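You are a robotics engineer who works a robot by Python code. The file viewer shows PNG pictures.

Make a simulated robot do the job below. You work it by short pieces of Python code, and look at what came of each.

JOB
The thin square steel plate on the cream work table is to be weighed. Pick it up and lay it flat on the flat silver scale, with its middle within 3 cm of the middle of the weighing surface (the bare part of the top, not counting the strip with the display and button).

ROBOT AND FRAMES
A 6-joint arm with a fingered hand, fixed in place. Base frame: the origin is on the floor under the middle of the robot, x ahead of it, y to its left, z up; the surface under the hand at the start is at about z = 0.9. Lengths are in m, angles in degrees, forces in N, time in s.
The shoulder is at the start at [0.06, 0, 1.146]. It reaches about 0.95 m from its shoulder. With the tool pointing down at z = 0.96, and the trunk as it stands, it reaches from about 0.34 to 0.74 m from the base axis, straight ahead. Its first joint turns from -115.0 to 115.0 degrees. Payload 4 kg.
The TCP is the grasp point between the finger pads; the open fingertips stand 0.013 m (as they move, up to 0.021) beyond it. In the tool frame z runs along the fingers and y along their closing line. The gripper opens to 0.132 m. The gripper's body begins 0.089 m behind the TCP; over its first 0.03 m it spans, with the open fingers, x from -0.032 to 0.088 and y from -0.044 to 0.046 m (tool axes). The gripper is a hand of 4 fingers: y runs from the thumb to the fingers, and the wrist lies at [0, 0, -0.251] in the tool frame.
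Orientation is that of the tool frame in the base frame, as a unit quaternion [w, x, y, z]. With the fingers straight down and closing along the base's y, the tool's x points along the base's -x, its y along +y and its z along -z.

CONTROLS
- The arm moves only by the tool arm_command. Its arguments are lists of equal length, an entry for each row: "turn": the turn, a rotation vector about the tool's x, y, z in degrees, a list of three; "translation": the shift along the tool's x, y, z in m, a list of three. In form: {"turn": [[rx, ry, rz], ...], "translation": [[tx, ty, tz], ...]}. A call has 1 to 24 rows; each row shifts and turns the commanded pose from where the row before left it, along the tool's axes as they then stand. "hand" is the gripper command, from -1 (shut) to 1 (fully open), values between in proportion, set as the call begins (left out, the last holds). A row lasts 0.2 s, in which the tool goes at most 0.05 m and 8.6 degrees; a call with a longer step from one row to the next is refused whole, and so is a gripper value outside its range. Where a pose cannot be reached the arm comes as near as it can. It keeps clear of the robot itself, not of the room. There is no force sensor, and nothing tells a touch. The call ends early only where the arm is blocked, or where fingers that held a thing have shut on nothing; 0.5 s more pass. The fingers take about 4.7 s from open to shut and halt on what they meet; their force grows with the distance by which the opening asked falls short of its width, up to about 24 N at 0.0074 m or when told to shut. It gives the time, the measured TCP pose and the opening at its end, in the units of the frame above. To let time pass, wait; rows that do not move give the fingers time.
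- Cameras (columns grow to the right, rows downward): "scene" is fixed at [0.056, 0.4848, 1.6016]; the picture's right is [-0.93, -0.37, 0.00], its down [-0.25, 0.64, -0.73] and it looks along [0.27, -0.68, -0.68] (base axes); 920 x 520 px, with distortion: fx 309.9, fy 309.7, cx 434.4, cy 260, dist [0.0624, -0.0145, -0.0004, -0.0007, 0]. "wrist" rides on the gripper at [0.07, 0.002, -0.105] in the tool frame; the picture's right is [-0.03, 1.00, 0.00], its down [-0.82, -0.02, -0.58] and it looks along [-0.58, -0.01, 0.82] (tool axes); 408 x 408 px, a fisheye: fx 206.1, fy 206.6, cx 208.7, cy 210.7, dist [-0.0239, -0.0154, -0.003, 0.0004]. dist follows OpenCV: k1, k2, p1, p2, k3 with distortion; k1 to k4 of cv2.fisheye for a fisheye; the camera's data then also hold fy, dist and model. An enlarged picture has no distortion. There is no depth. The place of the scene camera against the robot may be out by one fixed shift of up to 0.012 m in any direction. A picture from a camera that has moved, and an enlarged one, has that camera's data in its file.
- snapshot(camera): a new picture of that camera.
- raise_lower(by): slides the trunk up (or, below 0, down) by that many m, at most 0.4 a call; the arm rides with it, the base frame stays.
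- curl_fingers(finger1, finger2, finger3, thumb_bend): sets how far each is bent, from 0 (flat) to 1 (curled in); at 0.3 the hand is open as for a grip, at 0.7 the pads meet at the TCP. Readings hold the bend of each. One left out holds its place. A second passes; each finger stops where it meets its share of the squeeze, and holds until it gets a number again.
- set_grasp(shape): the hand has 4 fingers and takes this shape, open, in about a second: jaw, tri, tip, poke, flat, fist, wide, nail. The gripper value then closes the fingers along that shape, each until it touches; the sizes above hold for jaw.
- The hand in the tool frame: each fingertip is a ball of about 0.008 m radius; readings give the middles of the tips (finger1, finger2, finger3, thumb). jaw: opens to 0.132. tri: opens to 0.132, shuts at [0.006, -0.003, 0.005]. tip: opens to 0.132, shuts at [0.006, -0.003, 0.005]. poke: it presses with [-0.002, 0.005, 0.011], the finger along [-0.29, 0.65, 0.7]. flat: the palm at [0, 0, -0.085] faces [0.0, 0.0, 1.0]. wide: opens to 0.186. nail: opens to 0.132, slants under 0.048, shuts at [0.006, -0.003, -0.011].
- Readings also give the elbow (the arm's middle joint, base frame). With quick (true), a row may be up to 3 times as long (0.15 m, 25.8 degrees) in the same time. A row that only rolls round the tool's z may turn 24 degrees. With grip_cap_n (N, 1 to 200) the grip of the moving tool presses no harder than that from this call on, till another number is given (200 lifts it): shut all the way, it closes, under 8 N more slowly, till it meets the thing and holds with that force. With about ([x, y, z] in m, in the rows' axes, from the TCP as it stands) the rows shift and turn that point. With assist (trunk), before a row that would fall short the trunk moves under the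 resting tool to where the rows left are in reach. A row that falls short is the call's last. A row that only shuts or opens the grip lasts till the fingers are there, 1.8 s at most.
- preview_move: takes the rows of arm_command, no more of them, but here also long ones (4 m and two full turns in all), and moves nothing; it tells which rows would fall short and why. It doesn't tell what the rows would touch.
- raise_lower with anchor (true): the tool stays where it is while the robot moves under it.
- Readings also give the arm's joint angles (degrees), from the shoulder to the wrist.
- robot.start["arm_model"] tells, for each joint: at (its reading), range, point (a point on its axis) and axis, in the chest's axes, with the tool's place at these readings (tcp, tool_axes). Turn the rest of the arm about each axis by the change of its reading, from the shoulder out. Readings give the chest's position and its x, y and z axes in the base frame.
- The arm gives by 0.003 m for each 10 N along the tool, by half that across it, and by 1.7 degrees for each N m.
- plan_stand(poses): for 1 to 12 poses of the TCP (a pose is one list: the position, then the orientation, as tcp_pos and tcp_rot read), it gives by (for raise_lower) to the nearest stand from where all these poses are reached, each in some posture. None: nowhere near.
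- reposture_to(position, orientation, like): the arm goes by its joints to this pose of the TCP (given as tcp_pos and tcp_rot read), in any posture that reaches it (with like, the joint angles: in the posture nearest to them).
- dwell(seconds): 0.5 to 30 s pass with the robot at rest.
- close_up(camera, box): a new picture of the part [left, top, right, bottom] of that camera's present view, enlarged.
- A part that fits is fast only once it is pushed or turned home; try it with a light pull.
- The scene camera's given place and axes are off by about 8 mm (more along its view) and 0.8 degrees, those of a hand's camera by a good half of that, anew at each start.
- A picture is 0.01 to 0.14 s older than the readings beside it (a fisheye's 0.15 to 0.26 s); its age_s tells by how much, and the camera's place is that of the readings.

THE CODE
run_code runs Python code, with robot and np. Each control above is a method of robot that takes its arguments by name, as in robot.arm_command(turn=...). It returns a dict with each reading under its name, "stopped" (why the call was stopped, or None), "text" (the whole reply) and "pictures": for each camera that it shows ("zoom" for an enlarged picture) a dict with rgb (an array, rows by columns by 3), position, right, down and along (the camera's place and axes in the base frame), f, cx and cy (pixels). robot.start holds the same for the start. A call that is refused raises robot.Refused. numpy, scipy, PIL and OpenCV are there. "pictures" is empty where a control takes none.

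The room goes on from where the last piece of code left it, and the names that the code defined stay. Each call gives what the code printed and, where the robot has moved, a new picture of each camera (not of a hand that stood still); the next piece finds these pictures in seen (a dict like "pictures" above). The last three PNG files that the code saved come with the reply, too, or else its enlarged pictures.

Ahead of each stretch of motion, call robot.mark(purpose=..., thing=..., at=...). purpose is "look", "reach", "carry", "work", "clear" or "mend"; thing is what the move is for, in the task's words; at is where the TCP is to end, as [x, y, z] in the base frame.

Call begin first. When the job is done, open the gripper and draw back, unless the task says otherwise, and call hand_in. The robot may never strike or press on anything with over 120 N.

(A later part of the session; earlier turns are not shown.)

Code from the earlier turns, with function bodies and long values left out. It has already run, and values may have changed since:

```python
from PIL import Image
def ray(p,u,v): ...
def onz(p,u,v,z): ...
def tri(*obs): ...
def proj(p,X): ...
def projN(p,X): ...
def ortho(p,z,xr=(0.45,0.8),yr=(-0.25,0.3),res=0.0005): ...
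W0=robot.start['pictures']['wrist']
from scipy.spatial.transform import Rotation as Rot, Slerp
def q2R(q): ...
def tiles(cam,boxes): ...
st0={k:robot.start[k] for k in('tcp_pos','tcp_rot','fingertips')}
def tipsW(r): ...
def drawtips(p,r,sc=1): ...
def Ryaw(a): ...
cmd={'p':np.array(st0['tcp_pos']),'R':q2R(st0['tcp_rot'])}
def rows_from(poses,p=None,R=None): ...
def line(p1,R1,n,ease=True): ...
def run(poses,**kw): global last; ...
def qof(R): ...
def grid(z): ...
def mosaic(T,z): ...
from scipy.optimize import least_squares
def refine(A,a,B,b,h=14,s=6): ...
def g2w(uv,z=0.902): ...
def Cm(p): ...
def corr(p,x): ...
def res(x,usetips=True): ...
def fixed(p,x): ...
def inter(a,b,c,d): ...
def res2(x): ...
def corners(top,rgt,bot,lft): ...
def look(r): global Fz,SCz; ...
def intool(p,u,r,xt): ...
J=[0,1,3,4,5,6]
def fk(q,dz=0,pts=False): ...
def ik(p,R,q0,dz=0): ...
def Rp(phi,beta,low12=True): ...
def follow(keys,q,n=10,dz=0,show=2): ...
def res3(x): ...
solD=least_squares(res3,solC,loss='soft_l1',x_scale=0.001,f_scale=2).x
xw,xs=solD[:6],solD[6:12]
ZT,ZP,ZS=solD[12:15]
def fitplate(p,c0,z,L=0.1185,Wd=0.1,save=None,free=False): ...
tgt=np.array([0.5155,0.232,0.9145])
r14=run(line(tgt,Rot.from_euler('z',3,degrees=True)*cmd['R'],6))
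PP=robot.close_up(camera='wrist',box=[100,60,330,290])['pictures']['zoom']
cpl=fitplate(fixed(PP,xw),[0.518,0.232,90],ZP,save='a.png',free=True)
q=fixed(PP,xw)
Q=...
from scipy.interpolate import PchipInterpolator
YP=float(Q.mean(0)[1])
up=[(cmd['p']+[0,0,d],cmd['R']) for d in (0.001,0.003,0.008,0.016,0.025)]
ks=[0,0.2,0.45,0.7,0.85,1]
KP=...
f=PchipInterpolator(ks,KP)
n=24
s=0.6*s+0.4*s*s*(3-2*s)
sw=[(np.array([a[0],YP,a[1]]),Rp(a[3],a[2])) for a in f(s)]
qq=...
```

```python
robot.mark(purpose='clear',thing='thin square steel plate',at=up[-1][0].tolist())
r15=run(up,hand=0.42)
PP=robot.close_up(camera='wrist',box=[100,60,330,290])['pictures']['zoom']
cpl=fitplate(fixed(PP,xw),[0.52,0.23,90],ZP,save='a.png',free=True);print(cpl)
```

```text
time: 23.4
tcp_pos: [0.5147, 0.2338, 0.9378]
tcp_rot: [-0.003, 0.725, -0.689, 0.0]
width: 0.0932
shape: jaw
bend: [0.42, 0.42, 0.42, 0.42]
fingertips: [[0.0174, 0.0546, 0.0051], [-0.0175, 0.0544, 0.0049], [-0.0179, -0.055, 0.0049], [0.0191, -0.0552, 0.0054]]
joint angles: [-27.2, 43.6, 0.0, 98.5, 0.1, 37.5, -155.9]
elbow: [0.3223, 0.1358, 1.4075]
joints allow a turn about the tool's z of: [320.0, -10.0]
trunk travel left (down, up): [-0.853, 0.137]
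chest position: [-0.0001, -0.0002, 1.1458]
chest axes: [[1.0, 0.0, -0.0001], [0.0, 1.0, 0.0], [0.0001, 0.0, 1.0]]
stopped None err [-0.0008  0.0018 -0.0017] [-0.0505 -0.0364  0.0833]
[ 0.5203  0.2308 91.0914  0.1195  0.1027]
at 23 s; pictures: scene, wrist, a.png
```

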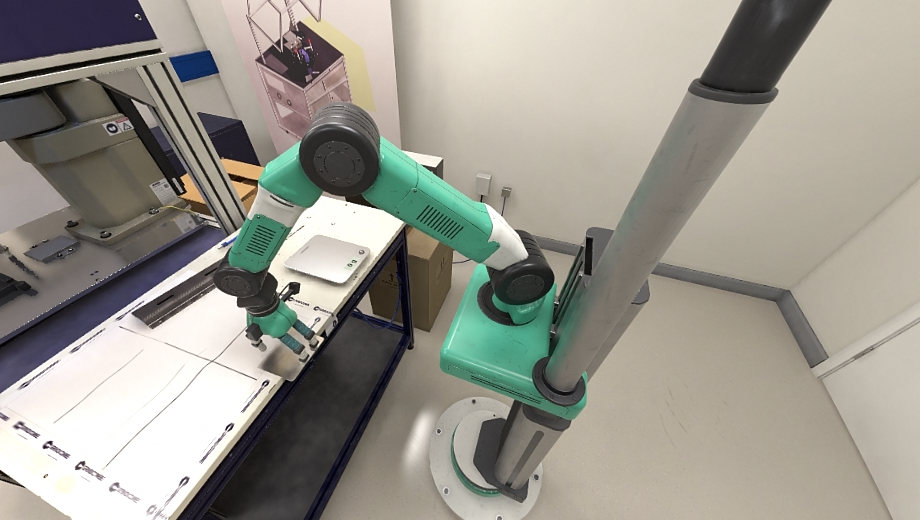

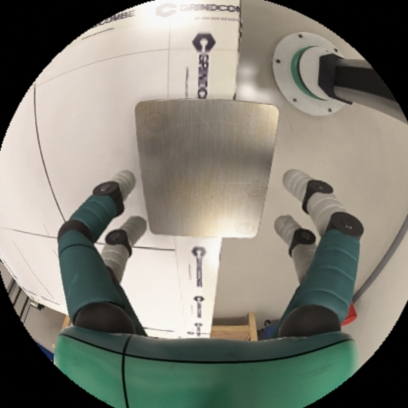

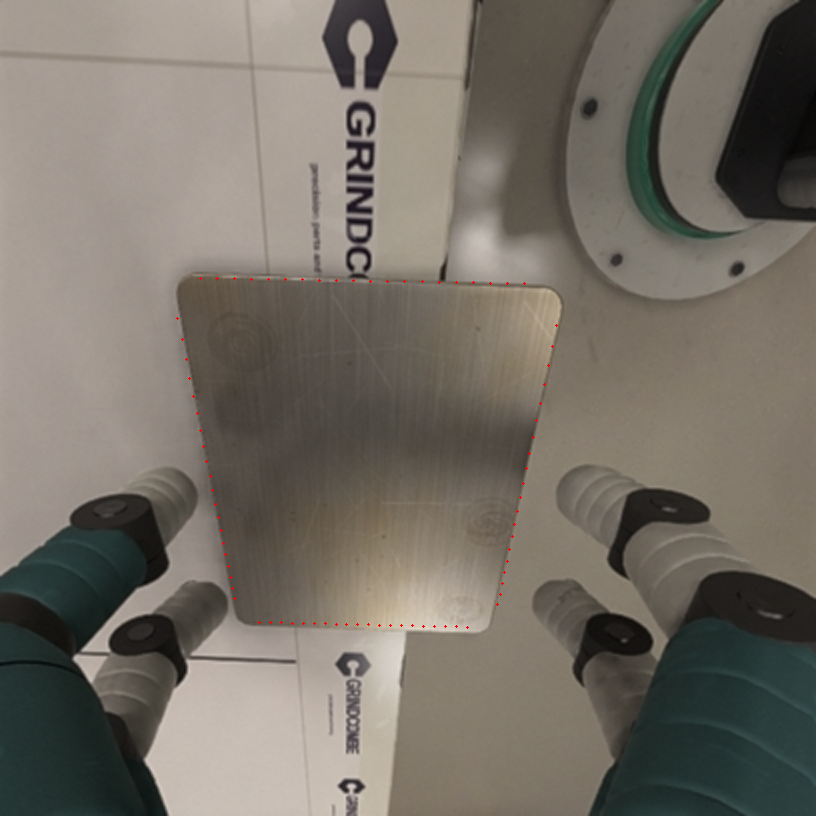

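```python
robot.mark(purpose='reach',thing='thin square steel plate',at=sw[-1][0].tolist())
r16=run(sw,hand=-0.39);print(tipsW(r16))
PP=robot.close_up(camera='wrist',box=[130,100,290,260])['pictures']['zoom']
Image.fromarray(drawtips(fixed(PP,xw),r16,2)).save('a.png')
SCz=robot.close_up(camera='scene',box=[255,325,365,395])['pictures']['zoom']
Image.fromarray(drawtips(fixed(SCz,xs),r16,1)).save('c.png')
```

```text
time: 28.6
tcp_pos: [0.4834, 0.2327, 0.8993]
tcp_rot: [0.412, -0.573, 0.574, -0.415]
width: 0.0406
shape: jaw
bend: [0.58, 0.58, 0.58, 0.58]
fingertips: [[0.0189, 0.0277, 0.0053], [-0.0177, 0.0283, 0.0046], [-0.0186, -0.0283, 0.0055], [0.019, -0.0277, 0.0054]]
joint angles: [-51.6, 65.6, 0.0, 135.4, -131.5, 85.2, 16.4]
elbow: [0.2913, 0.289, 1.2715]
joints allow a turn about the tool's z of: [150.0, -180.0]
trunk travel left (down, up): [-0.853, 0.137]
chest position: [0.0, -0.0003, 1.1458]
chest axes: [[1.0, 0.0, -0.0002], [0.0, 1.0, 0.0001], [0.0002, -0.0001, 1.0]]
stopped None err [ 0.0009  0.0023 -0.0032] [-0.4159  0.2443 -0.0773]
[[0.4796 0.2137 0.8714]
 [0.4789 0.2503 0.8709]
 [0.4976 0.2513 0.9244]
 [0.4972 0.2137 0.9239]]
at 29 s; pictures: scene, wrist, a.png, c.png
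```

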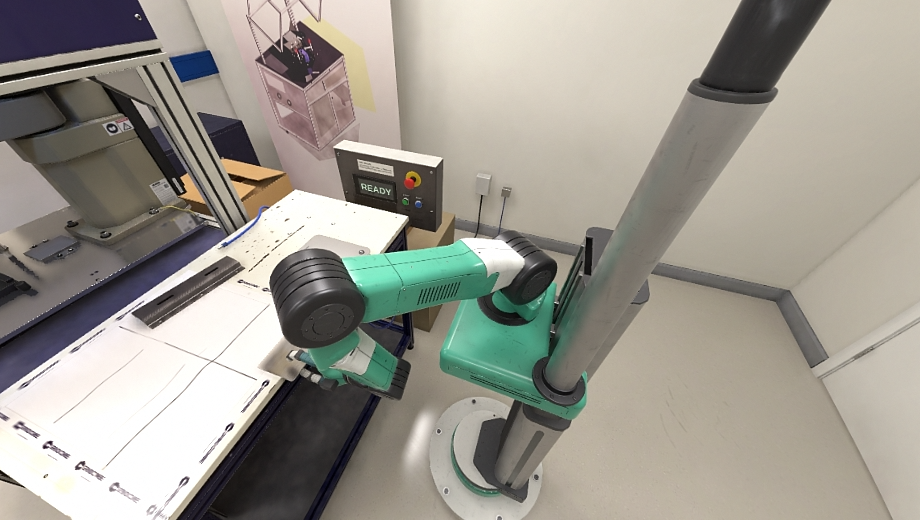

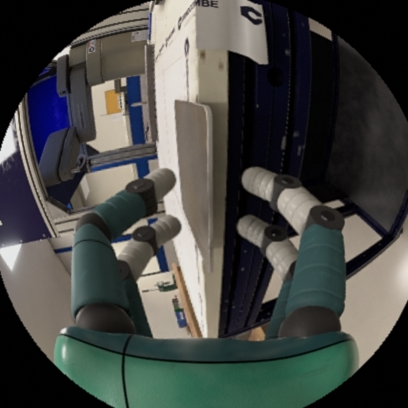

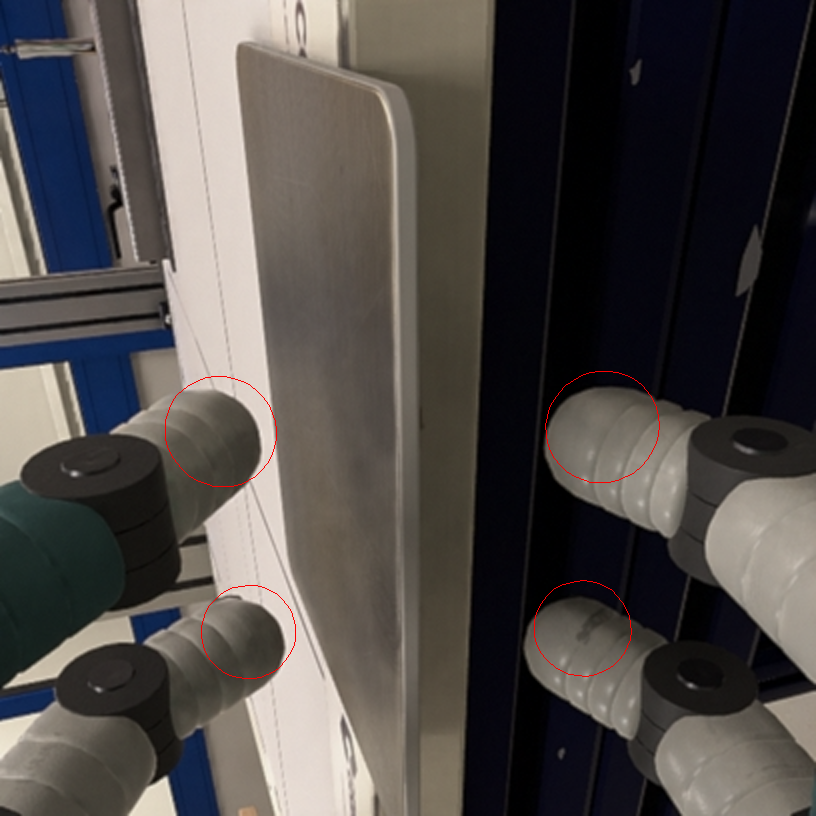

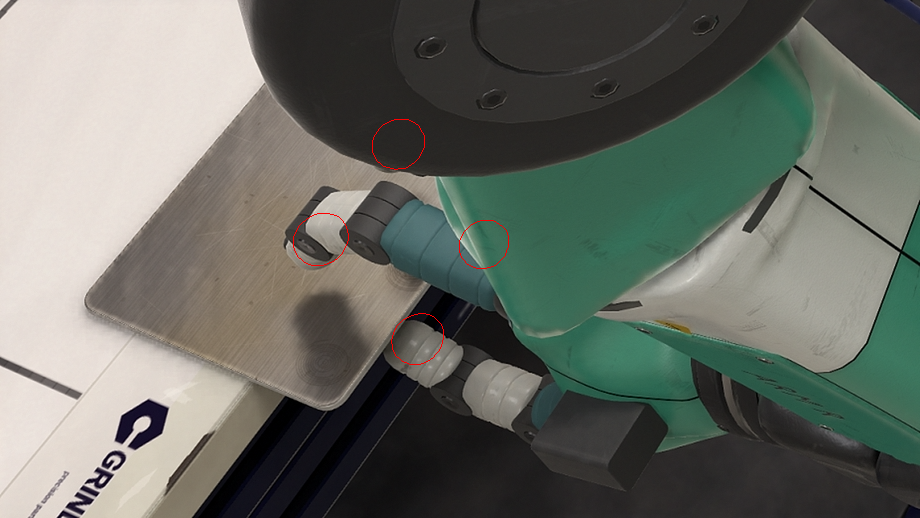

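```python
def onx(p,u,v,x):
    o,d=ray(p,u,v);return o+d*(x-o[0])/d[0]
q=fixed(PP,xw)
print(onx(q,394/2,300/2,0.4692),onx(q,415/2,300/2,0.4692),onx(q,344/2,30/2,0.5003),onx(q,262/2,330/2,0.571))
tgt=cmd['p']+[0,-0.0015,0.0035]
robot.mark(purpose='reach',thing='thin square steel plate',at=tgt.tolist())
r17=run(line(tgt,cmd['R'],2,False)+[(tgt,cmd['R'])]*5,hand=-1,grip_cap_n=200);print(tipsW(r17))
def look2(r,box=[110,80,330,300]):
    global PP,SCz
    PP=robot.close_up(camera='wrist',box=box)['pictures']['zoom']
    Image.fromarray(drawtips(fixed(PP,xw),r,2)).save('a.png')
    u=proj(fixed(robot.start['pictures']['scene'],xs),np.array(r['tcp_pos'])+q2R(r['tcp_rot']).apply([0,0,0.02]))
    SCz=robot.close_up(camera='scene',box=[int(u[0]-55),int(u[1]-35),int(u[0]+55),int(u[1]+35)])['pictures']['zoom']
    Image.fromarray(SCz['rgb']).save('c.png')
look2(r17)
```

```text
[0.4692 0.1885 0.9054] [0.4692 0.1887 0.9029] [0.5003 0.1647 0.9015] [0.571  0.225  0.9058]
time: 30.5
tcp_pos: [0.4813, 0.2304, 0.9024]
tcp_rot: [0.416, -0.571, 0.573, -0.415]
width: 0.0009
shape: jaw
bend: [0.7, 0.69, 0.69, 0.69]
fingertips: [[0.0178, 0.0088, 0.0056], [-0.018, 0.008, 0.0061], [-0.0189, -0.0085, 0.0066], [0.0192, -0.0101, 0.0043]]
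joint angles: [-51.6, 65.5, 0.0, 136.1, -131.5, 85.9, 16.9]
elbow: [0.2888, 0.2906, 1.2736]
joints allow a turn about the tool's z of: [150.0, -180.0]
trunk travel left (down, up): [-0.853, 0.137]
chest position: [-0.0002, -0.0002, 1.1458]
chest axes: [[1.0, 0.0, 0.0], [0.0, 1.0, 0.0], [0.0, 0.0, 1.0]]
stopped None err [-0.0012  0.0015 -0.0036] [-0.0108  0.0297  0.1788]
[[0.4839 0.2126 0.8922]
 [0.4847 0.2484 0.893 ]
 [0.4902 0.2493 0.9085]
 [0.4885 0.2112 0.9106]]
at 31 s; pictures: scene, wrist, a.png, c.png
```

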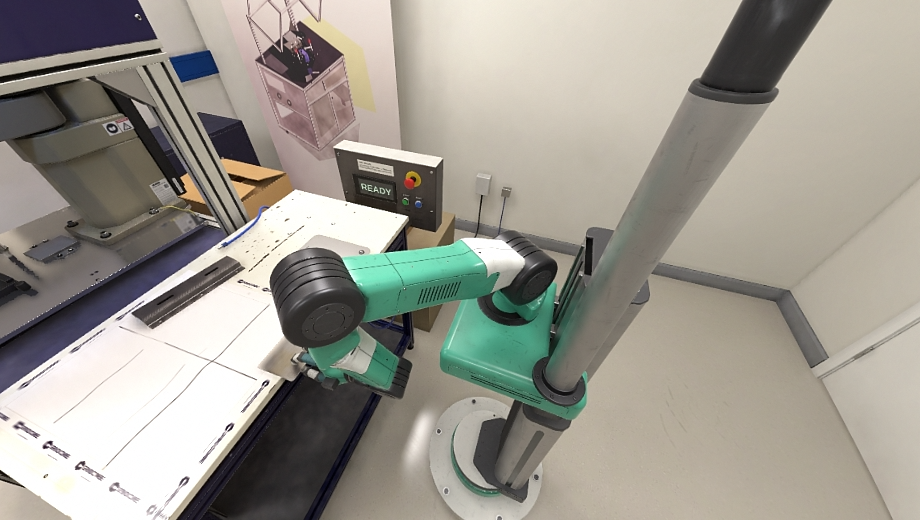

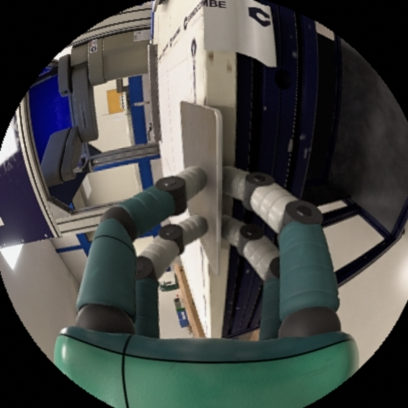

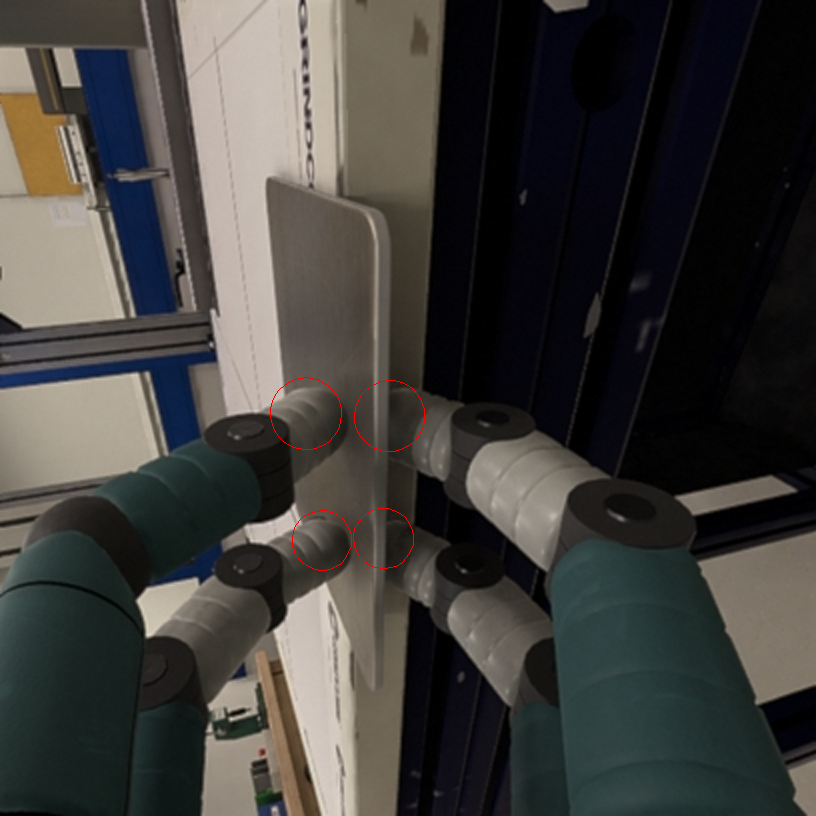

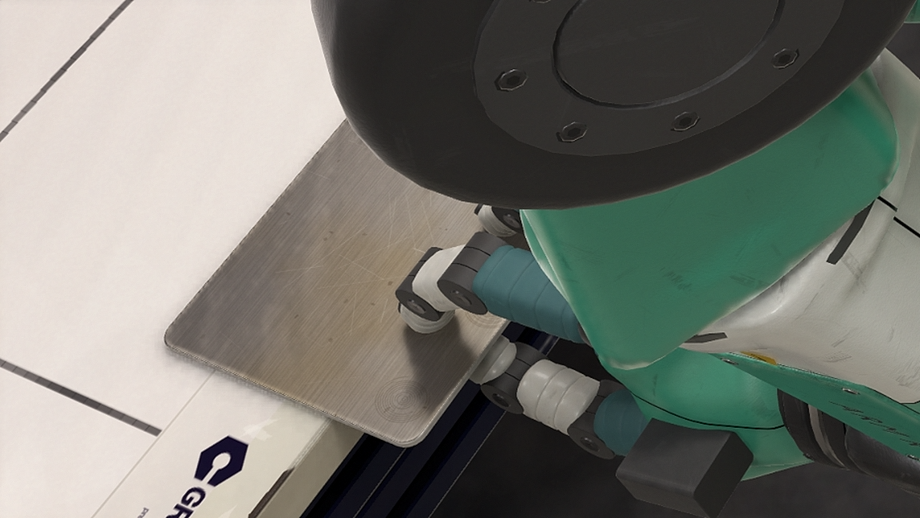

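```python
p0=cmd['p'].copy()
D=[(0,0,0.003),(0.001,0,0.010),(0.003,0,0.020),(0.007,0,0.032),(0.013,0,0.045),(0.022,0,0.058),(0.032,-0.002,0.070),(0.041,-0.005,0.079),(0.046,-0.008,0.083)]
poses=[(p0+d,cmd['R']) for d in D]
robot.mark(purpose='carry',thing='thin square steel plate',at=poses[-1][0].tolist())
r18=run(poses);print(tipsW(r18));look2(r18)
```

```text
time: 32.7
tcp_pos: [0.5276, 0.2223, 0.9876]
tcp_rot: [0.414, -0.572, 0.574, -0.414]
width: 0.0009
shape: jaw
bend: [0.71, 0.71, 0.71, 0.71]
fingertips: [[0.0182, 0.007, 0.0035], [-0.0178, 0.0062, 0.0037], [-0.0178, -0.0063, 0.0044], [0.0189, -0.0054, 0.0041]]
joint angles: [-44.2, 50.0, 0.0, 137.7, -137.2, 77.4, 5.7]
elbow: [0.2909, 0.2265, 1.3676]
joints allow a turn about the tool's z of: [160.0, -170.0]
trunk travel left (down, up): [-0.853, 0.137]
chest position: [0.0, -0.0002, 1.1458]
chest axes: [[1.0, 0.0, -0.0002], [0.0, 1.0, 0.0], [0.0002, 0.0, 1.0]]
stopped None err [-0.0009  0.0014 -0.0014] [-0.3028  0.0953  0.1311]
[[0.5287 0.2041 0.9798]
 [0.5292 0.2401 0.9806]
 [0.5338 0.2401 0.9922]
 [0.5331 0.2034 0.9914]]
at 33 s; pictures: scene, wrist, a.png, c.png
```

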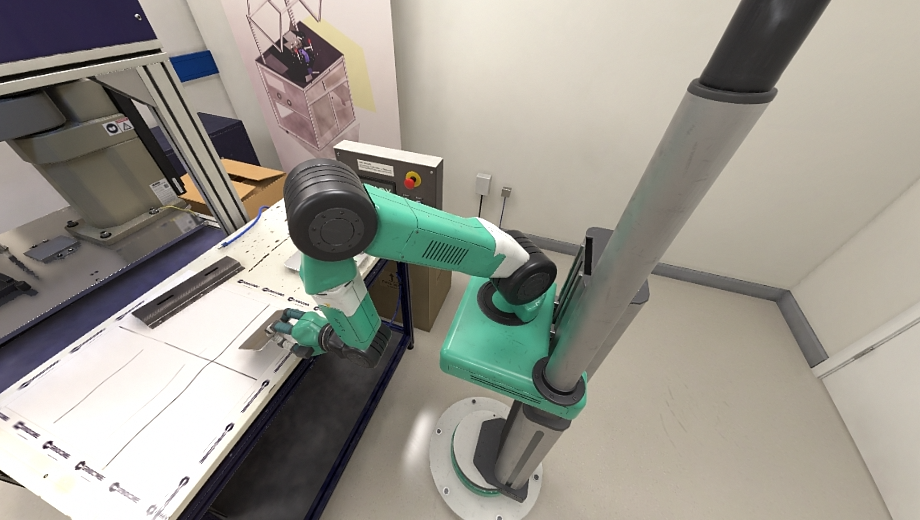

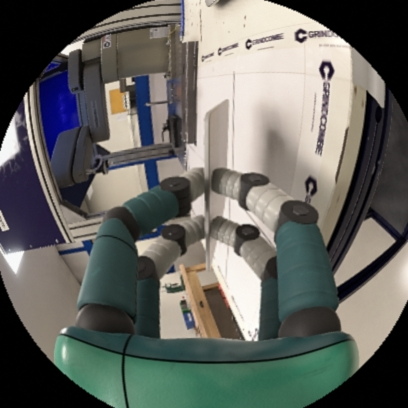

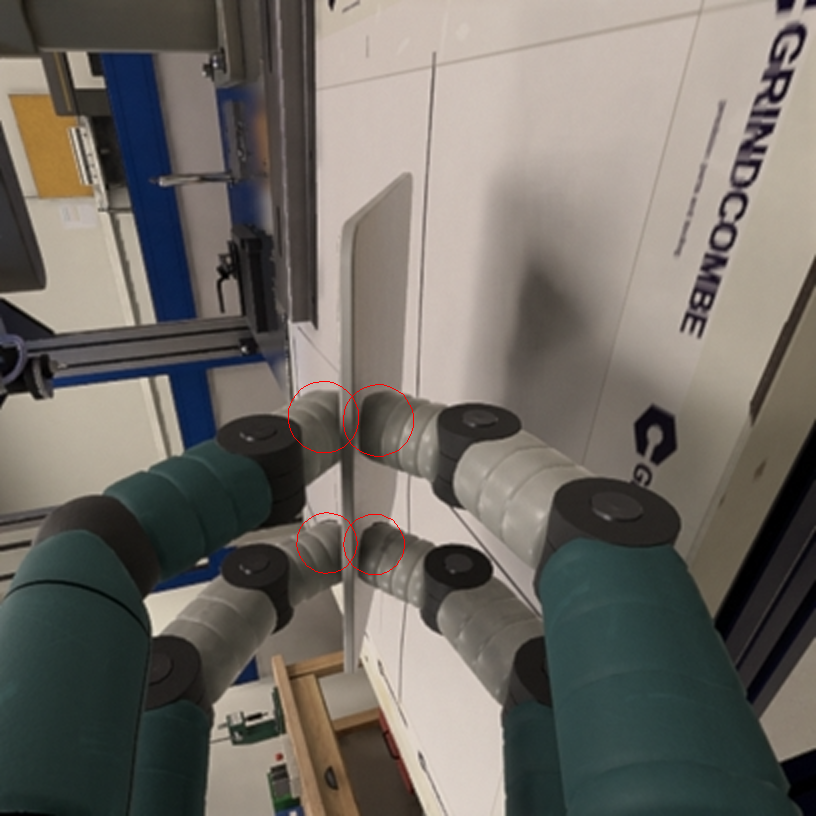

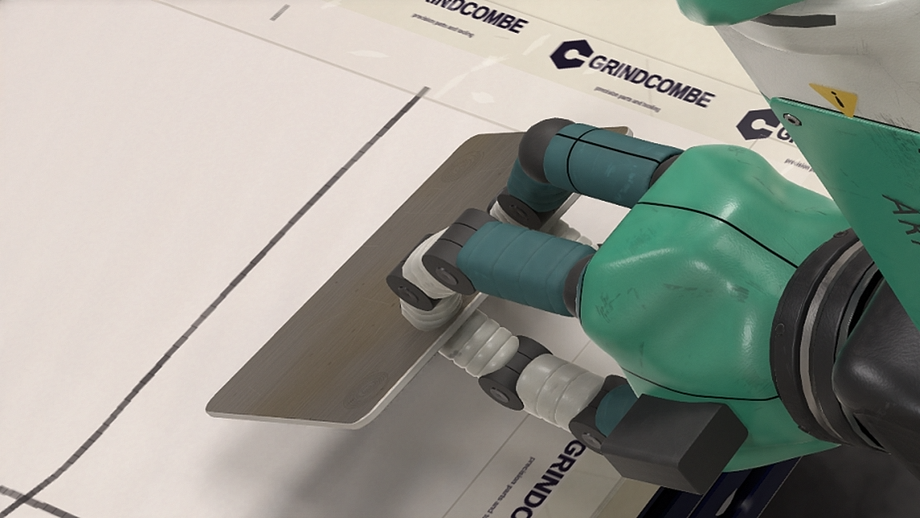

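```python
def platepts(x,r,loc):
    # plate frame: a along tool x, b normal (towards fingers 1,2), c along tool z
    return np.array(r['tcp_pos'])+q2R(r['tcp_rot']).apply(x[:3]+Rot.from_rotvec(x[3:6]).apply(np.array(loc)*[0.0597,0.0015,0.0505]))
def fitpose(r,ob,x0=[0,0.007,0.037,-0.2,0,0]):
    def f(x):
        e=[]
        for p,loc,u,w in ob: e+=list((proj(p,platepts(x,r,loc))+(x[6:8] if p['rgb'].shape[1]>500 else 0)-u)*w)
        return np.r_[e,x[6:8]/8]
    s=least_squares(f,np.r_[x0,0,0]);return s.x,s.fun
qw=fixed(PP,xw);qs=fixed(SCz,xs)
ob=[(qw,(1,1,-1),np.array((354,222))/2,1),(qw,(1,1,1),np.array((412,168))/2,1),(qw,(-1,1,-1),np.array((355,676))/2,1),
(qs,(-1,-1,1),(203,410),.5),(qs,(-1,-1,-1),(358,425),.5),(qs,(1,-1,1),(476,134),.5),(qs,(1,-1,-1),(633,126),.5)]
xp,e=fitpose(r18,ob);print(xp,np.degrees(xp[3:6]),e)
for c in(-1,1): print(xp[:3]+Rot.from_rotvec(xp[3:6]).apply([0,0.0015,0.0505*c]),platepts(xp,r18,(0,1,c)))
for nm,u in (('DIP1',(480,418)),('PIP1',(617,505)),('thumbIP',(259,433))): print(nm,intool(qw,np.array(u)/2,r18,0.0285))
qq=np.array(r18['joint angles'])[J]
for phi,pp in ((-90,[0.655,-0.03]),(0,[0.62,-0.08]),(-45,[0.63,-0.055])):
    print(phi);follow([(cmd['p'],cmd['R']),(pp+[0.99],Rp(phi,22)),(pp+[0.94],Rp(phi,42)),(pp+[0.94],Rp(phi,80))],qq,n=8,show=4)
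```

```text
[ 0.0011  0.0091  0.0429 -0.1784  0.0218  0.0124 -7.5859  2.5082] [-10.2231   1.247    0.71  ] [-0.9142  1.1851  1.3692 -1.1757  0.2113 -0.8024 -0.8469 -0.0957  1.4045
 -0.6534 -1.6721  0.4578  1.3516  0.2129 -0.9482  0.3135]
[ 0.      0.0016 -0.007 ] [0.5204 0.2223 0.9883]
[0.0021 0.0195 0.0923] [0.6091 0.2201 0.94  ]
DIP1 [ 28.5     25.3552 -17.1075]
PIP1 [ 28.5     39.7978 -45.2612]
thumbIP [ 28.5    -14.7533 -22.2287]
-90
    [-36.  52. 112. -94.  68. -16.] 
    [-19.  69.  62. -61.  89. -46.] 
  --
    [-17.  67.  64. -55.  81. -47.] 
    [-15.  64.  67. -49.  72. -49.] 
  --
    [ -9.  58.  73. -34.  60. -61.] 
    [ -1.  54.  74. -13.  52. -81.] 
  --
0
    [ -14.   49.  144. -166.   82.    3.] 
    [  14.   47.  135. -193.   70.   -0.] 
  --
    [  13.   45.  132. -193.   55.    1.] 
    [  12.   44.  127. -194.   39.    3.] 
  --
    [  10.   41.  114. -235.    6.   46.] 
    [   9.   45.   95. -357.   30.  169.] 
  --
-45
    [ -30.   49.  133. -128.   71.    1.] 
    [ -15.   50.  118. -115.   62.  -12.] 
  --
    [ -13.   48.  116. -112.   51.  -17.] 
    [ -10.   48.  114. -107.   40.  -24.] 
  --
    [ -4.  44. 105. -65.  24. -73.] 
    [   2.   47.   91.  -12.   35. -128.] 
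  --
at 33 s; pictures: none, as the robot has not moved
```

```python
A=tiles('wrist',[[185,88,245,148],[180,220,240,280]])
r19=robot.dwell(seconds=1.0);print(r19['text'])
robot.snapshot(camera='wrist')
B=tiles('wrist',[[185,88,245,148],[180,220,240,280]])
Image.fromarray(np.vstack([np.hstack([A[i]['rgb'],B[i]['rgb'],np.clip(128+3*(A[i]['rgb'].astype(int)-B[i]['rgb']),0,255).astype(np.uint8)]) for i in(0,1)])).save('a.png')
```

```text
time: 33.7
tcp_pos: [0.5274, 0.2224, 0.9875]
tcp_rot: [0.414, -0.572, 0.574, -0.415]
width: 0.0008
shape: jaw
bend: [0.71, 0.71, 0.71, 0.71]
fingertips: [[0.0182, 0.007, 0.0035], [-0.0178, 0.0062, 0.0037], [-0.0178, -0.0063, 0.0044], [0.0189, -0.0054, 0.0041]]
joint angles: [-44.2, 50.1, 0.0, 137.8, -137.2, 77.5, 5.7]
elbow: [0.2908, 0.2247, 1.365]
trunk travel left (down, up): [-0.853, 0.137]
chest position: [0.0, -0.0001, 1.1458]
chest axes: [[1.0, 0.0, -0.0002], [0.0, 1.0, -0.0001], [0.0002, 0.0001, 1.0]]
at 34 s; pictures: scene, wrist, a.png
```

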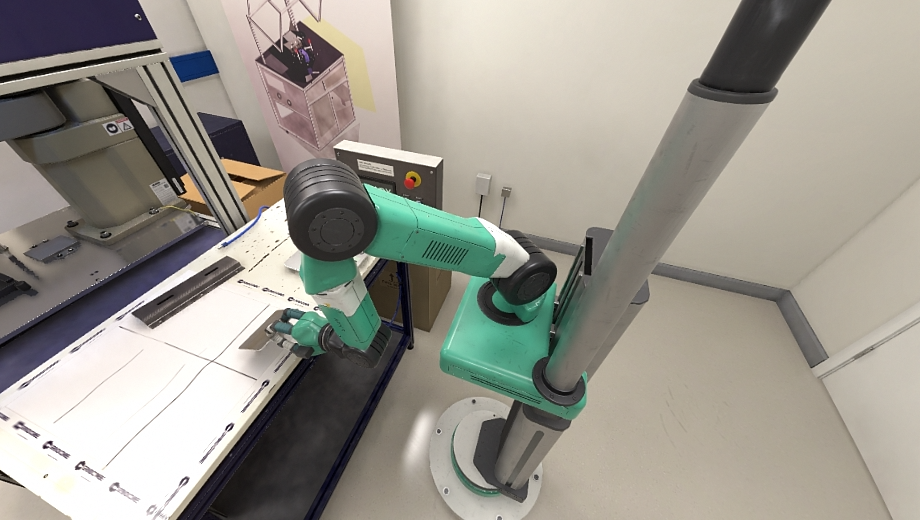

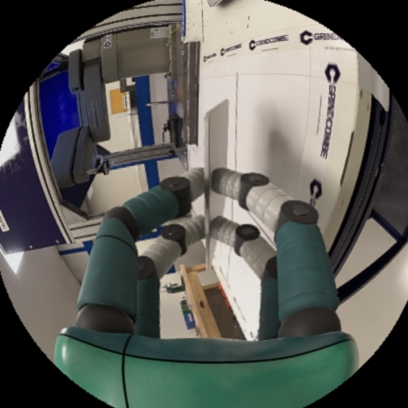

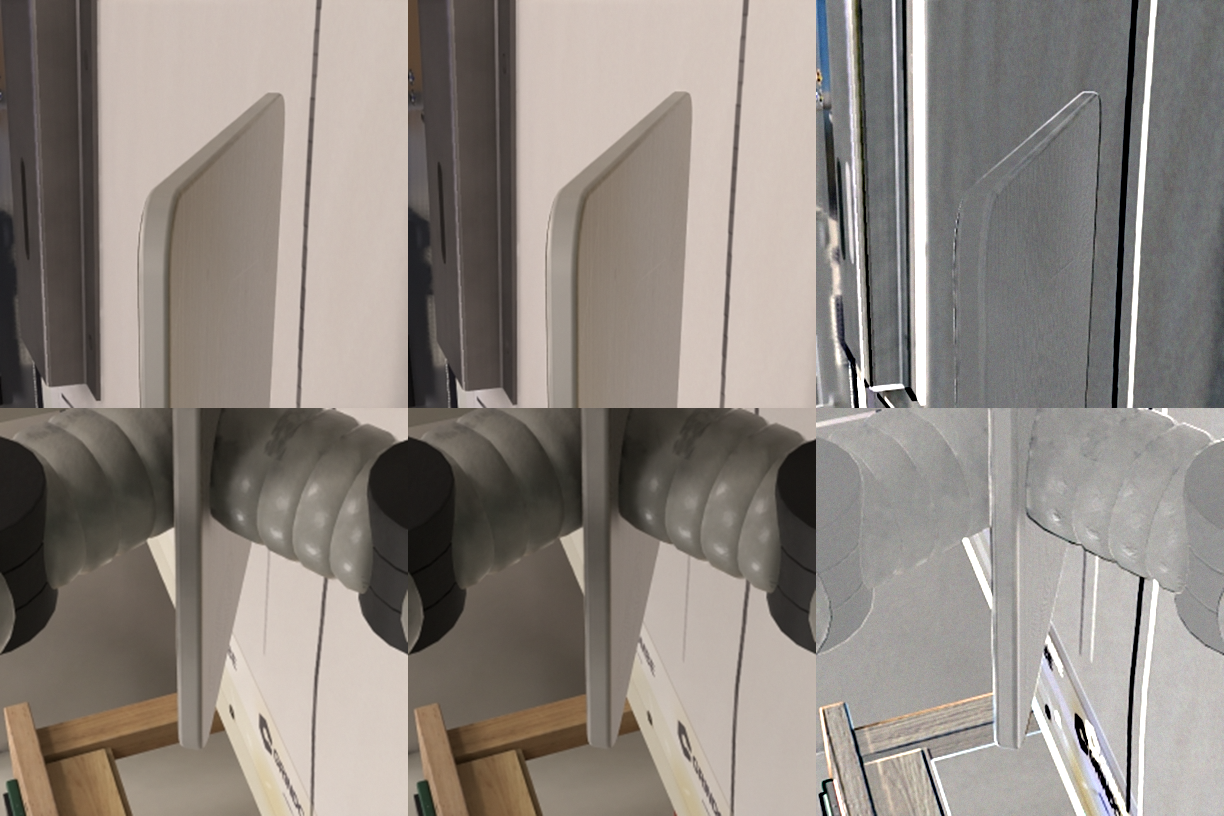

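```python
tgt=np.array([0.656,-0.015,0.996])
n=20;s=np.arange(1,n+1)/n;s=s*s*(3-2*s);p0=cmd['p'].copy()
poses=[(p0+(tgt-p0)*k+[0,0,0.012*np.sin(np.pi*k)],Rp(-90*k,18+10*k*k)) for k in s]
print(robot.preview_move(**rows_from(poses))['text'])
robot.mark(purpose='carry',thing='thin square steel plate',at=tgt.tolist())
r20=run(poses);print(tipsW(r20))
```

```text
every row is in reach
fingertips at the last pose, as now bent (base frame): [[0.638, -0.014, 0.985], [0.674, -0.014, 0.986], [0.674, -0.021, 0.996], [0.637, -0.02, 0.997]]
time: 38.4
tcp_pos: [0.6563, -0.0147, 0.9923]
tcp_rot: [0.0, -0.002, 0.857, -0.516]
width: 0.0008
shape: jaw
bend: [0.71, 0.71, 0.71, 0.72]
fingertips: [[0.0182, 0.007, 0.0035], [-0.0183, 0.0073, 0.0036], [-0.0178, -0.0063, 0.0044], [0.0178, -0.0049, 0.0038]]
joint angles: [-19.3, 66.5, 0.0, 62.0, -56.8, 86.3, -47.9]
elbow: [0.4117, 0.124, 1.2661]
joints allow a turn about the tool's z of: [220.0, -120.0]
trunk travel left (down, up): [-0.853, 0.137]
chest position: [0.0001, -0.0002, 1.1458]
chest axes: [[1.0, 0.0, -0.0003], [0.0, 1.0, 0.0], [0.0003, 0.0, 1.0]]
stopped None err [ 0.0003  0.0003 -0.0037] [ 0.1043 -0.118  -0.1964]
[[ 0.6381 -0.0146  0.9845]
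 [ 0.6746 -0.0144  0.9841]
 [ 0.6741 -0.0215  0.9958]
 [ 0.6385 -0.0204  0.9949]]
at 38 s; pictures: scene, wrist
```

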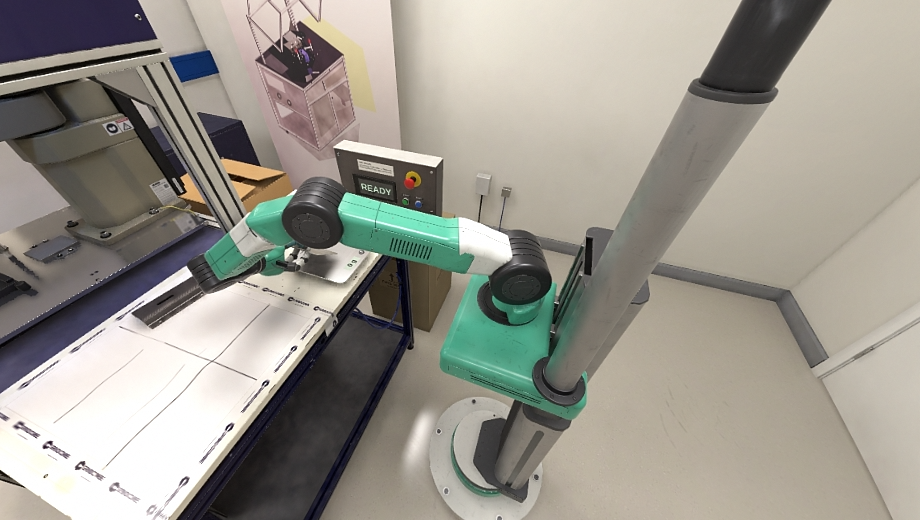

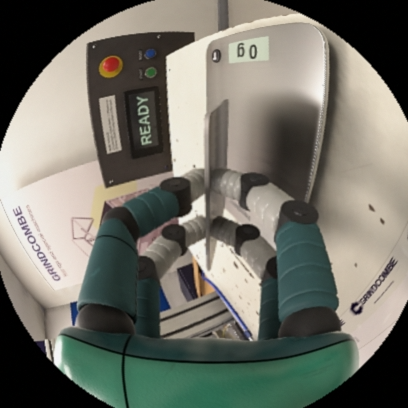

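```python
robot.snapshot(camera='wrist');robot.snapshot(camera='scene')
look2(r20,box=[110,80,330,300])
PQ=robot.close_up(camera='wrist',box=[170,10,370,210])['pictures']['zoom']
Image.fromarray(PQ['rgb']).resize((816,816),Image.BICUBIC).save('b.png')
```

```text
at 38 s; pictures: a.png, c.png, b.png
```

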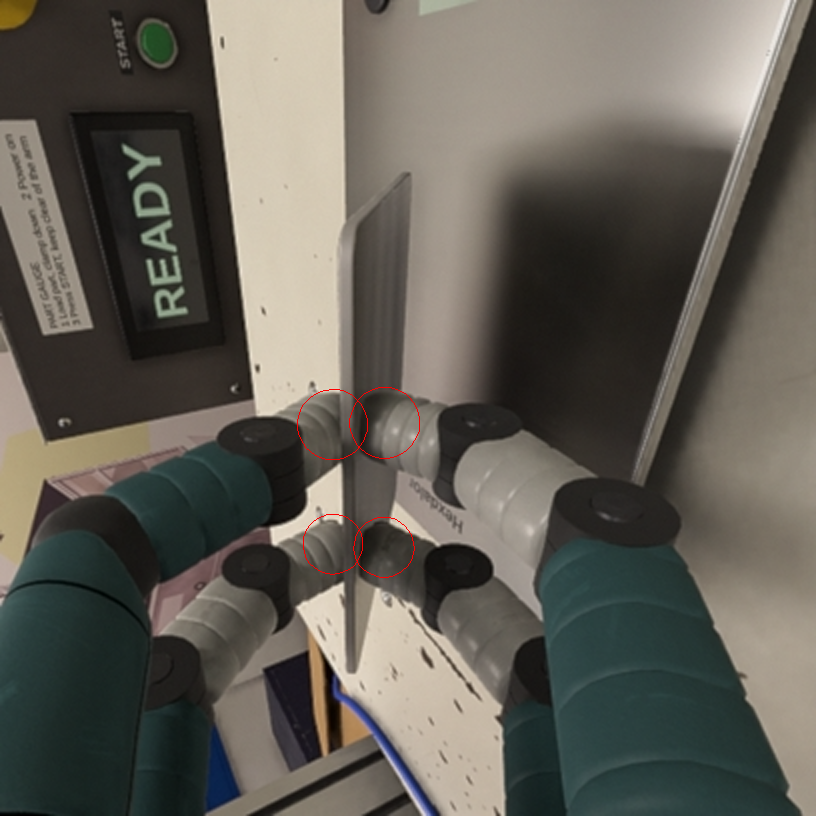

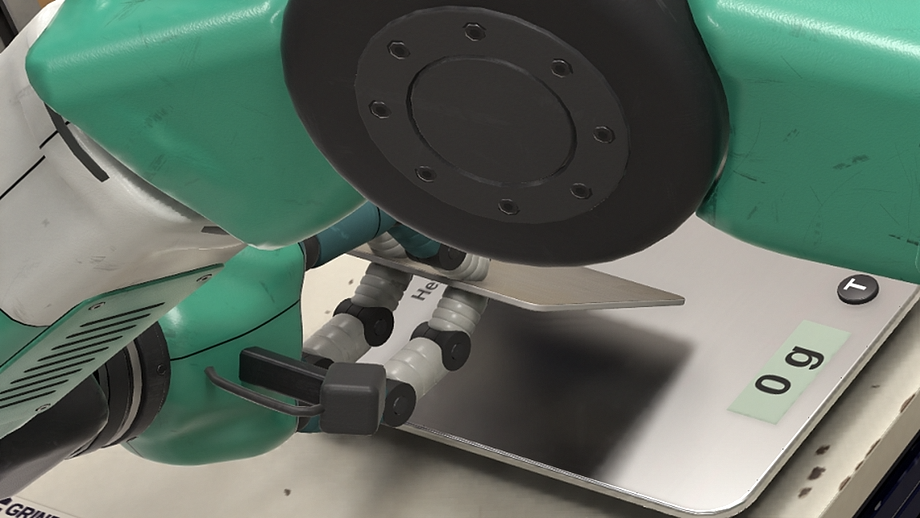

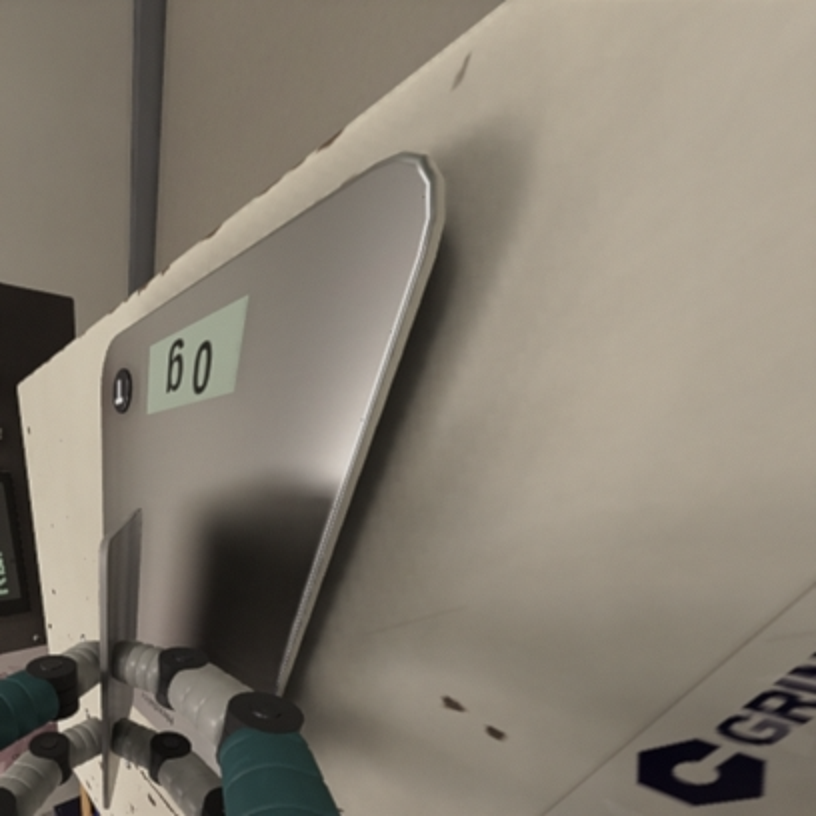

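```python
R0=q2R(st0['tcp_rot']);camT=R0.inv().apply(W0['position']-st0['tcp_pos']);camR=R0.inv()*Rot.from_matrix(Cm(W0))
def tcp_of(p,r):
    R=Rot.from_matrix(Cm(p))*camR.inv();return dict(tcp_pos=p['position']-R.apply(camT),tcp_rot=qof(R),fingertips=r['fingertips'])
rr=tcp_of(PP,r20);print(rr['tcp_pos'],rr['tcp_pos']-cmd['p'])
qw=fixed(PP,xw);q2=fixed(PQ,xw);qs=fixed(SCz,xs)
print('edge',[onz(qw,u/2,v/2,ZS) for u,v in[(772,55),(700,280),(636,475)]],'far',onz(qw,345/2,100/2,ZS))
print('display',[onz(q2,u/2,v/2,ZS) for u,v in[(249,295),(234,392),(148,413),(150,348),(122,390)]])
print('marks',[onz(q2,u/2,v/2,ZT) for u,v in[(453,704),(495,733)]],solD[21:].reshape(-1,2)[[3,2]])
ob=[(qw,(1,1,-1),np.array((354,222))/2,1),(qw,(1,1,1),np.array((411,168))/2,1),(qw,(-1,1,-1),np.array((355,676))/2,1),
(qs,(1,-1,1),(689,299),.5),(qs,(1,-1,-1),(537,305),.5)]
xp2,e=fitpose(rr,ob);print(xp2,np.degrees(xp2[3:6]),e)
for x_ in(xp,xp2):
    print([platepts(x_,rr,(a,1,c)) for c in(-1,1) for a in(-1,1)])
```

```text
[ 0.656  -0.0123  0.9954] [-0.      0.0027 -0.0006]
edge [array([0.5733, 0.0053, 0.9176]), array([0.6113, 0.0058, 0.9176]), array([0.661 , 0.0059, 0.9176])] far [ 0.5755 -0.1649  0.9176]
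display [array([ 0.5314, -0.0496,  0.9176]), array([ 0.5557, -0.0498,  0.9176]), array([ 0.5552, -0.1107,  0.9176]), array([ 0.5316, -0.1113,  0.9176]), array([ 0.5425, -0.1386,  0.9176])]
marks [array([0.6453, 0.055 , 0.8988]), array([0.6488, 0.0674, 0.8988])] [[0.6461 0.0532]
 [0.6497 0.0653]]
[ 0.0016  0.0089  0.0457 -0.1711  0.0136  0.015  -3.2516 -0.7019] [-9.8057  0.7805  0.8588] [-0.29    0.0448  0.479   0.0345  0.0077 -0.0386  0.1492 -0.6534 -0.0476
  0.6753 -0.4064 -0.0877]
[array([ 0.7156, -0.0065,  0.9972]), array([ 0.5962, -0.0041,  0.9974]), array([ 0.7139, -0.086 ,  0.9349]), array([ 0.5945, -0.0836,  0.9351])]
[array([ 0.7147, -0.0085,  0.9962]), array([ 0.5953, -0.0068,  0.9956]), array([ 0.7138, -0.0884,  0.9344]), array([ 0.5945, -0.0867,  0.9339])]
at 38 s; pictures: none, as the robot has not moved
```

```python
off=np.array([0,0.002,-0.001]);Fe=np.array([0.656,-0.086,0.9176])
def piv(th,beta,h=0):
    t=np.radians(th);R=Rp(-90,beta)
    P=Fe+0.0916*np.array([0,np.cos(t),np.sin(t)])+0.0024*np.array([0,-np.sin(t),np.cos(t)])+[0,0,h]
    return (P-R.apply([0,0.0005,0.004])-off,R)
poses=[piv(38,28,h) for h in(0.013,0.007,0.002)]+[piv(t,28+7*(38-t)/18) for t in(36.5,33.5,30,26.5,23.5,21,20)]
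print(cmd['p'],[p[0] for p in poses])
robot.mark(purpose='carry',thing='thin square steel plate',at=poses[-1][0].tolist())
r21=run(poses);print(tipsW(r21))
```

```text
[ 0.656 -0.015  0.996] [array([ 0.656 , -0.014 ,  0.9922]), array([ 0.656 , -0.014 ,  0.9862]), array([ 0.656 , -0.014 ,  0.9812]), array([ 0.656 , -0.0125,  0.9774]), array([ 0.656 , -0.0097,  0.9736]), array([ 0.656 , -0.0067,  0.969 ]), array([ 0.656 , -0.004 ,  0.9642]), array([ 0.656 , -0.0019,  0.96  ]), array([ 0.656 , -0.0003,  0.9564]), array([0.656 , 0.0002, 0.9549])]
time: 40.8
tcp_pos: [0.6557, 0.0017, 0.9519]
tcp_rot: [-0.001, 0.002, 0.886, -0.463]
width: 0.0009
shape: jaw
bend: [0.7, 0.7, 0.72, 0.72]
fingertips: [[0.0177, 0.0079, 0.0053], [-0.0177, 0.0086, 0.0051], [-0.0181, -0.0037, 0.0042], [0.0192, -0.0046, 0.003]]
joint angles: [-19.3, 68.2, 0.0, 60.9, -51.5, 81.5, -47.8]
elbow: [0.4136, 0.1238, 1.259]
joints allow a turn about the tool's z of: [220.0, -120.0]
trunk travel left (down, up): [-0.853, 0.137]
chest position: [-0.0001, -0.0002, 1.1458]
chest axes: [[1.0, 0.0, -0.0001], [0.0, 1.0, 0.0], [0.0001, 0.0, 1.0]]
stopped None err [-0.0003  0.0015 -0.003 ] [0.1807 0.2075 0.1504]
[[ 0.638   0.0019  0.9424]
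 [ 0.6734  0.0023  0.9419]
 [ 0.6738 -0.0039  0.9525]
 [ 0.6365 -0.0033  0.954 ]]
at 41 s; pictures: scene, wrist
```

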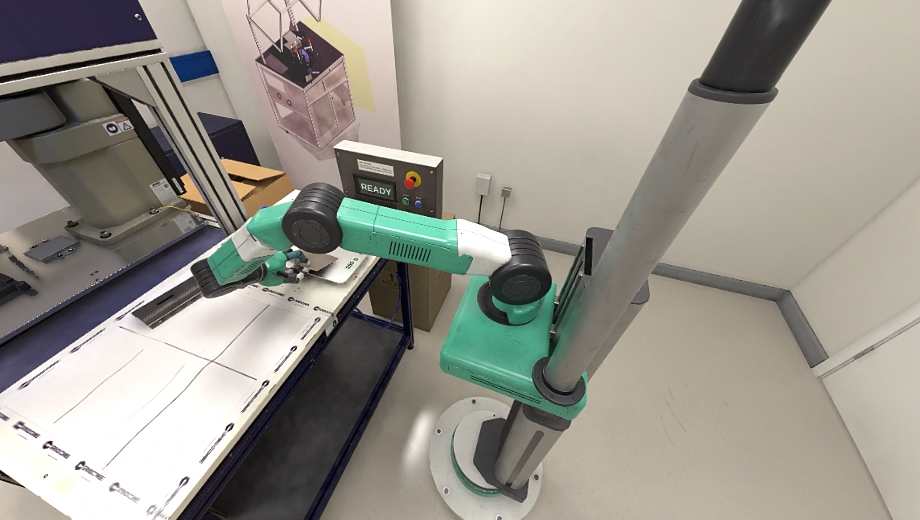

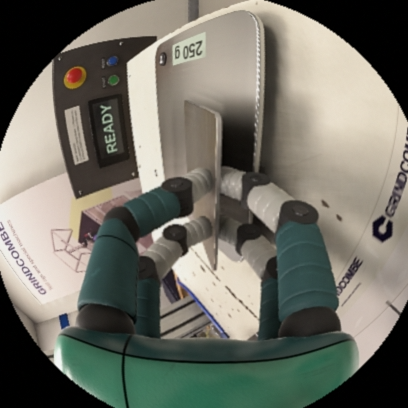

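```python
def look3(r,box=[130,60,350,280]):
    global PP,SCz,rr
    robot.snapshot(camera='wrist');robot.snapshot(camera='scene')
    PP=robot.close_up(camera='wrist',box=box)['pictures']['zoom'];rr=tcp_of(PP,r)
    print('tcp',rr['tcp_pos'],'err',rr['tcp_pos']-cmd['p']);print(tipsW(rr))
    Image.fromarray(drawtips(fixed(PP,xw),rr,2)).save('a.png')
    SCz=robot.close_up(camera='scene',box=[275,228,380,292])['pictures']['zoom']
    Image.fromarray(SCz['rgb']).save('c.png')
look3(r21)
```

```text
tcp [0.6558 0.0041 0.9543] err [-0.0002  0.0039 -0.0006]
[[ 0.638   0.0043  0.9448]
 [ 0.6734  0.0048  0.9443]
 [ 0.6739 -0.0014  0.9549]
 [ 0.6366 -0.001   0.9564]]
at 41 s; pictures: a.png, c.png
```

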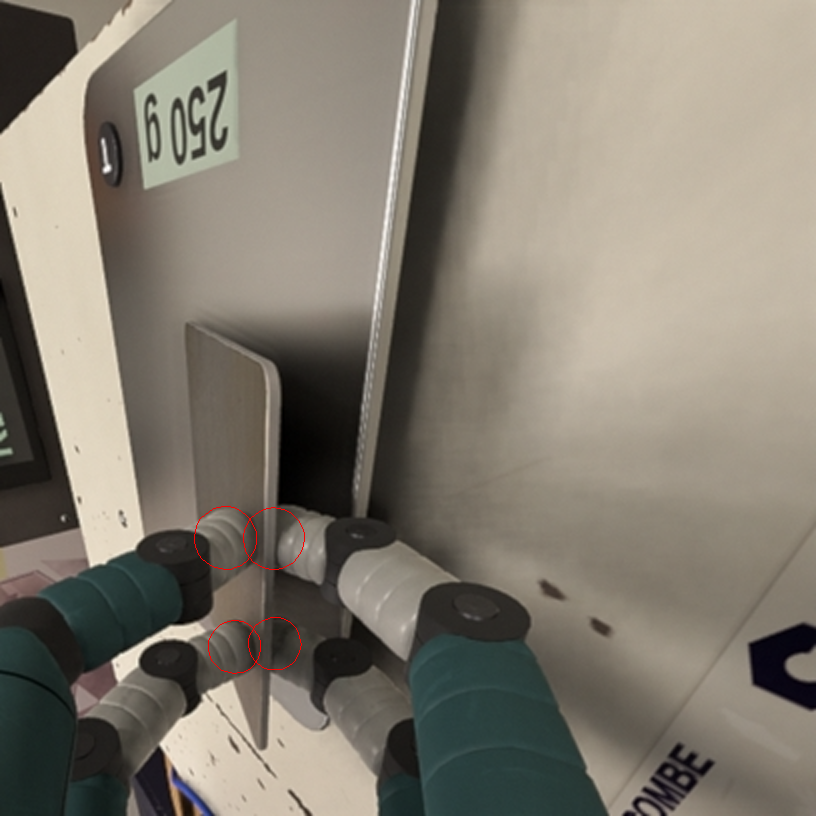

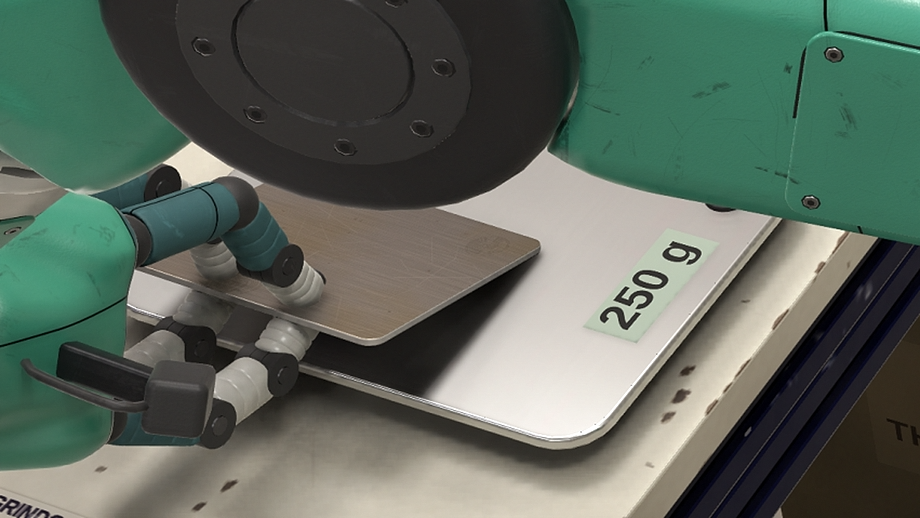

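```python
qw=fixed(PP,xw);qs=fixed(SCz,xs)
print('edge',[onz(qw,u/2,v/2,ZS) for u,v in[(414,20),(381,280),(356,490)]],'far',onz(qw,110/2,330/2,ZS))
print('marks',[onz(qw,u/2,v/2,ZT) for u,v in[(552,589),(601,627)]])
print('plate far corner',onz(qw,191/2,319/2,ZS),onz(qs,546,248,ZS))
ob=[(qw,(1,-1,-1),np.array((270,365))/2,1),(qw,(1,-1,1),np.array((185,320))/2,1),(qw,(-1,-1,-1),np.array((261,752))/2,1),
(qs,(1,-1,1),(545,241),.5),(qs,(1,-1,-1),(369,344),.5)]
xp3,e=fitpose(rr,ob,[0,-0.007,0.04,0.25,0,0]);print(xp3,np.degrees(xp3[3:6]),e)
print([platepts(xp3,rr,(a,1,c)) for c in(-1,1) for a in(-1,1)], xp3[:3]+Rot.from_rotvec(xp3[3:6]).apply([0,0.0015,-0.0505]))
for nm,u in (('DIP1',(365,529)),('PIP1',(476,606)),('thumbIP',(173,543))): print(nm,intool(qw,np.array(u)/2,rr,0.0285))
print({k:v for k,v in PP.items() if k!='rgb'})
```

```text
edge [array([0.5456, 0.0067, 0.9176]), array([0.5827, 0.0062, 0.9176]), array([0.6306, 0.0061, 0.9176])] far [ 0.6021 -0.1687  0.9176]
marks [array([0.6446, 0.0552, 0.8988]), array([0.6484, 0.0677, 0.8988])]
plate far corner [ 0.5938 -0.0831  0.9176] [ 0.5952 -0.0834  0.9176]
[ 0.0012 -0.0073  0.0451  0.2872  0.016   0.0163 -4.9018 -1.8665] [16.4539  0.9141  0.9323] [ 0.1816  0.235  -0.3569 -0.2968  0.0197  0.0833 -0.5031  0.4265  0.6563
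 -0.3681 -0.6127 -0.2333]
[array([0.7152, 0.01  , 0.9493]), array([0.5959, 0.0127, 0.9487]), array([ 0.7132, -0.0858,  0.9175]), array([ 0.5939, -0.0832,  0.917 ])] [ 0.0002  0.0085 -0.0029]
DIP1 [ 28.5     27.4075 -12.3183]
PIP1 [ 28.5     40.2547 -41.9045]
thumbIP [ 28.5    -13.942  -17.9004]
{'position': array([0.5861, 0.0908, 1.0097]), 'right': array([ 0.024 ,  0.5706, -0.8209]), 'down': array([0.818 , 0.4608, 0.3442]), 'along': array([ 0.5747, -0.6797, -0.4557]), 'f': 236.7, 'cx': 123.6, 'cy': 303.6, 'age_s': 0.237}
at 41 s; pictures: none, as the robot has not moved
```

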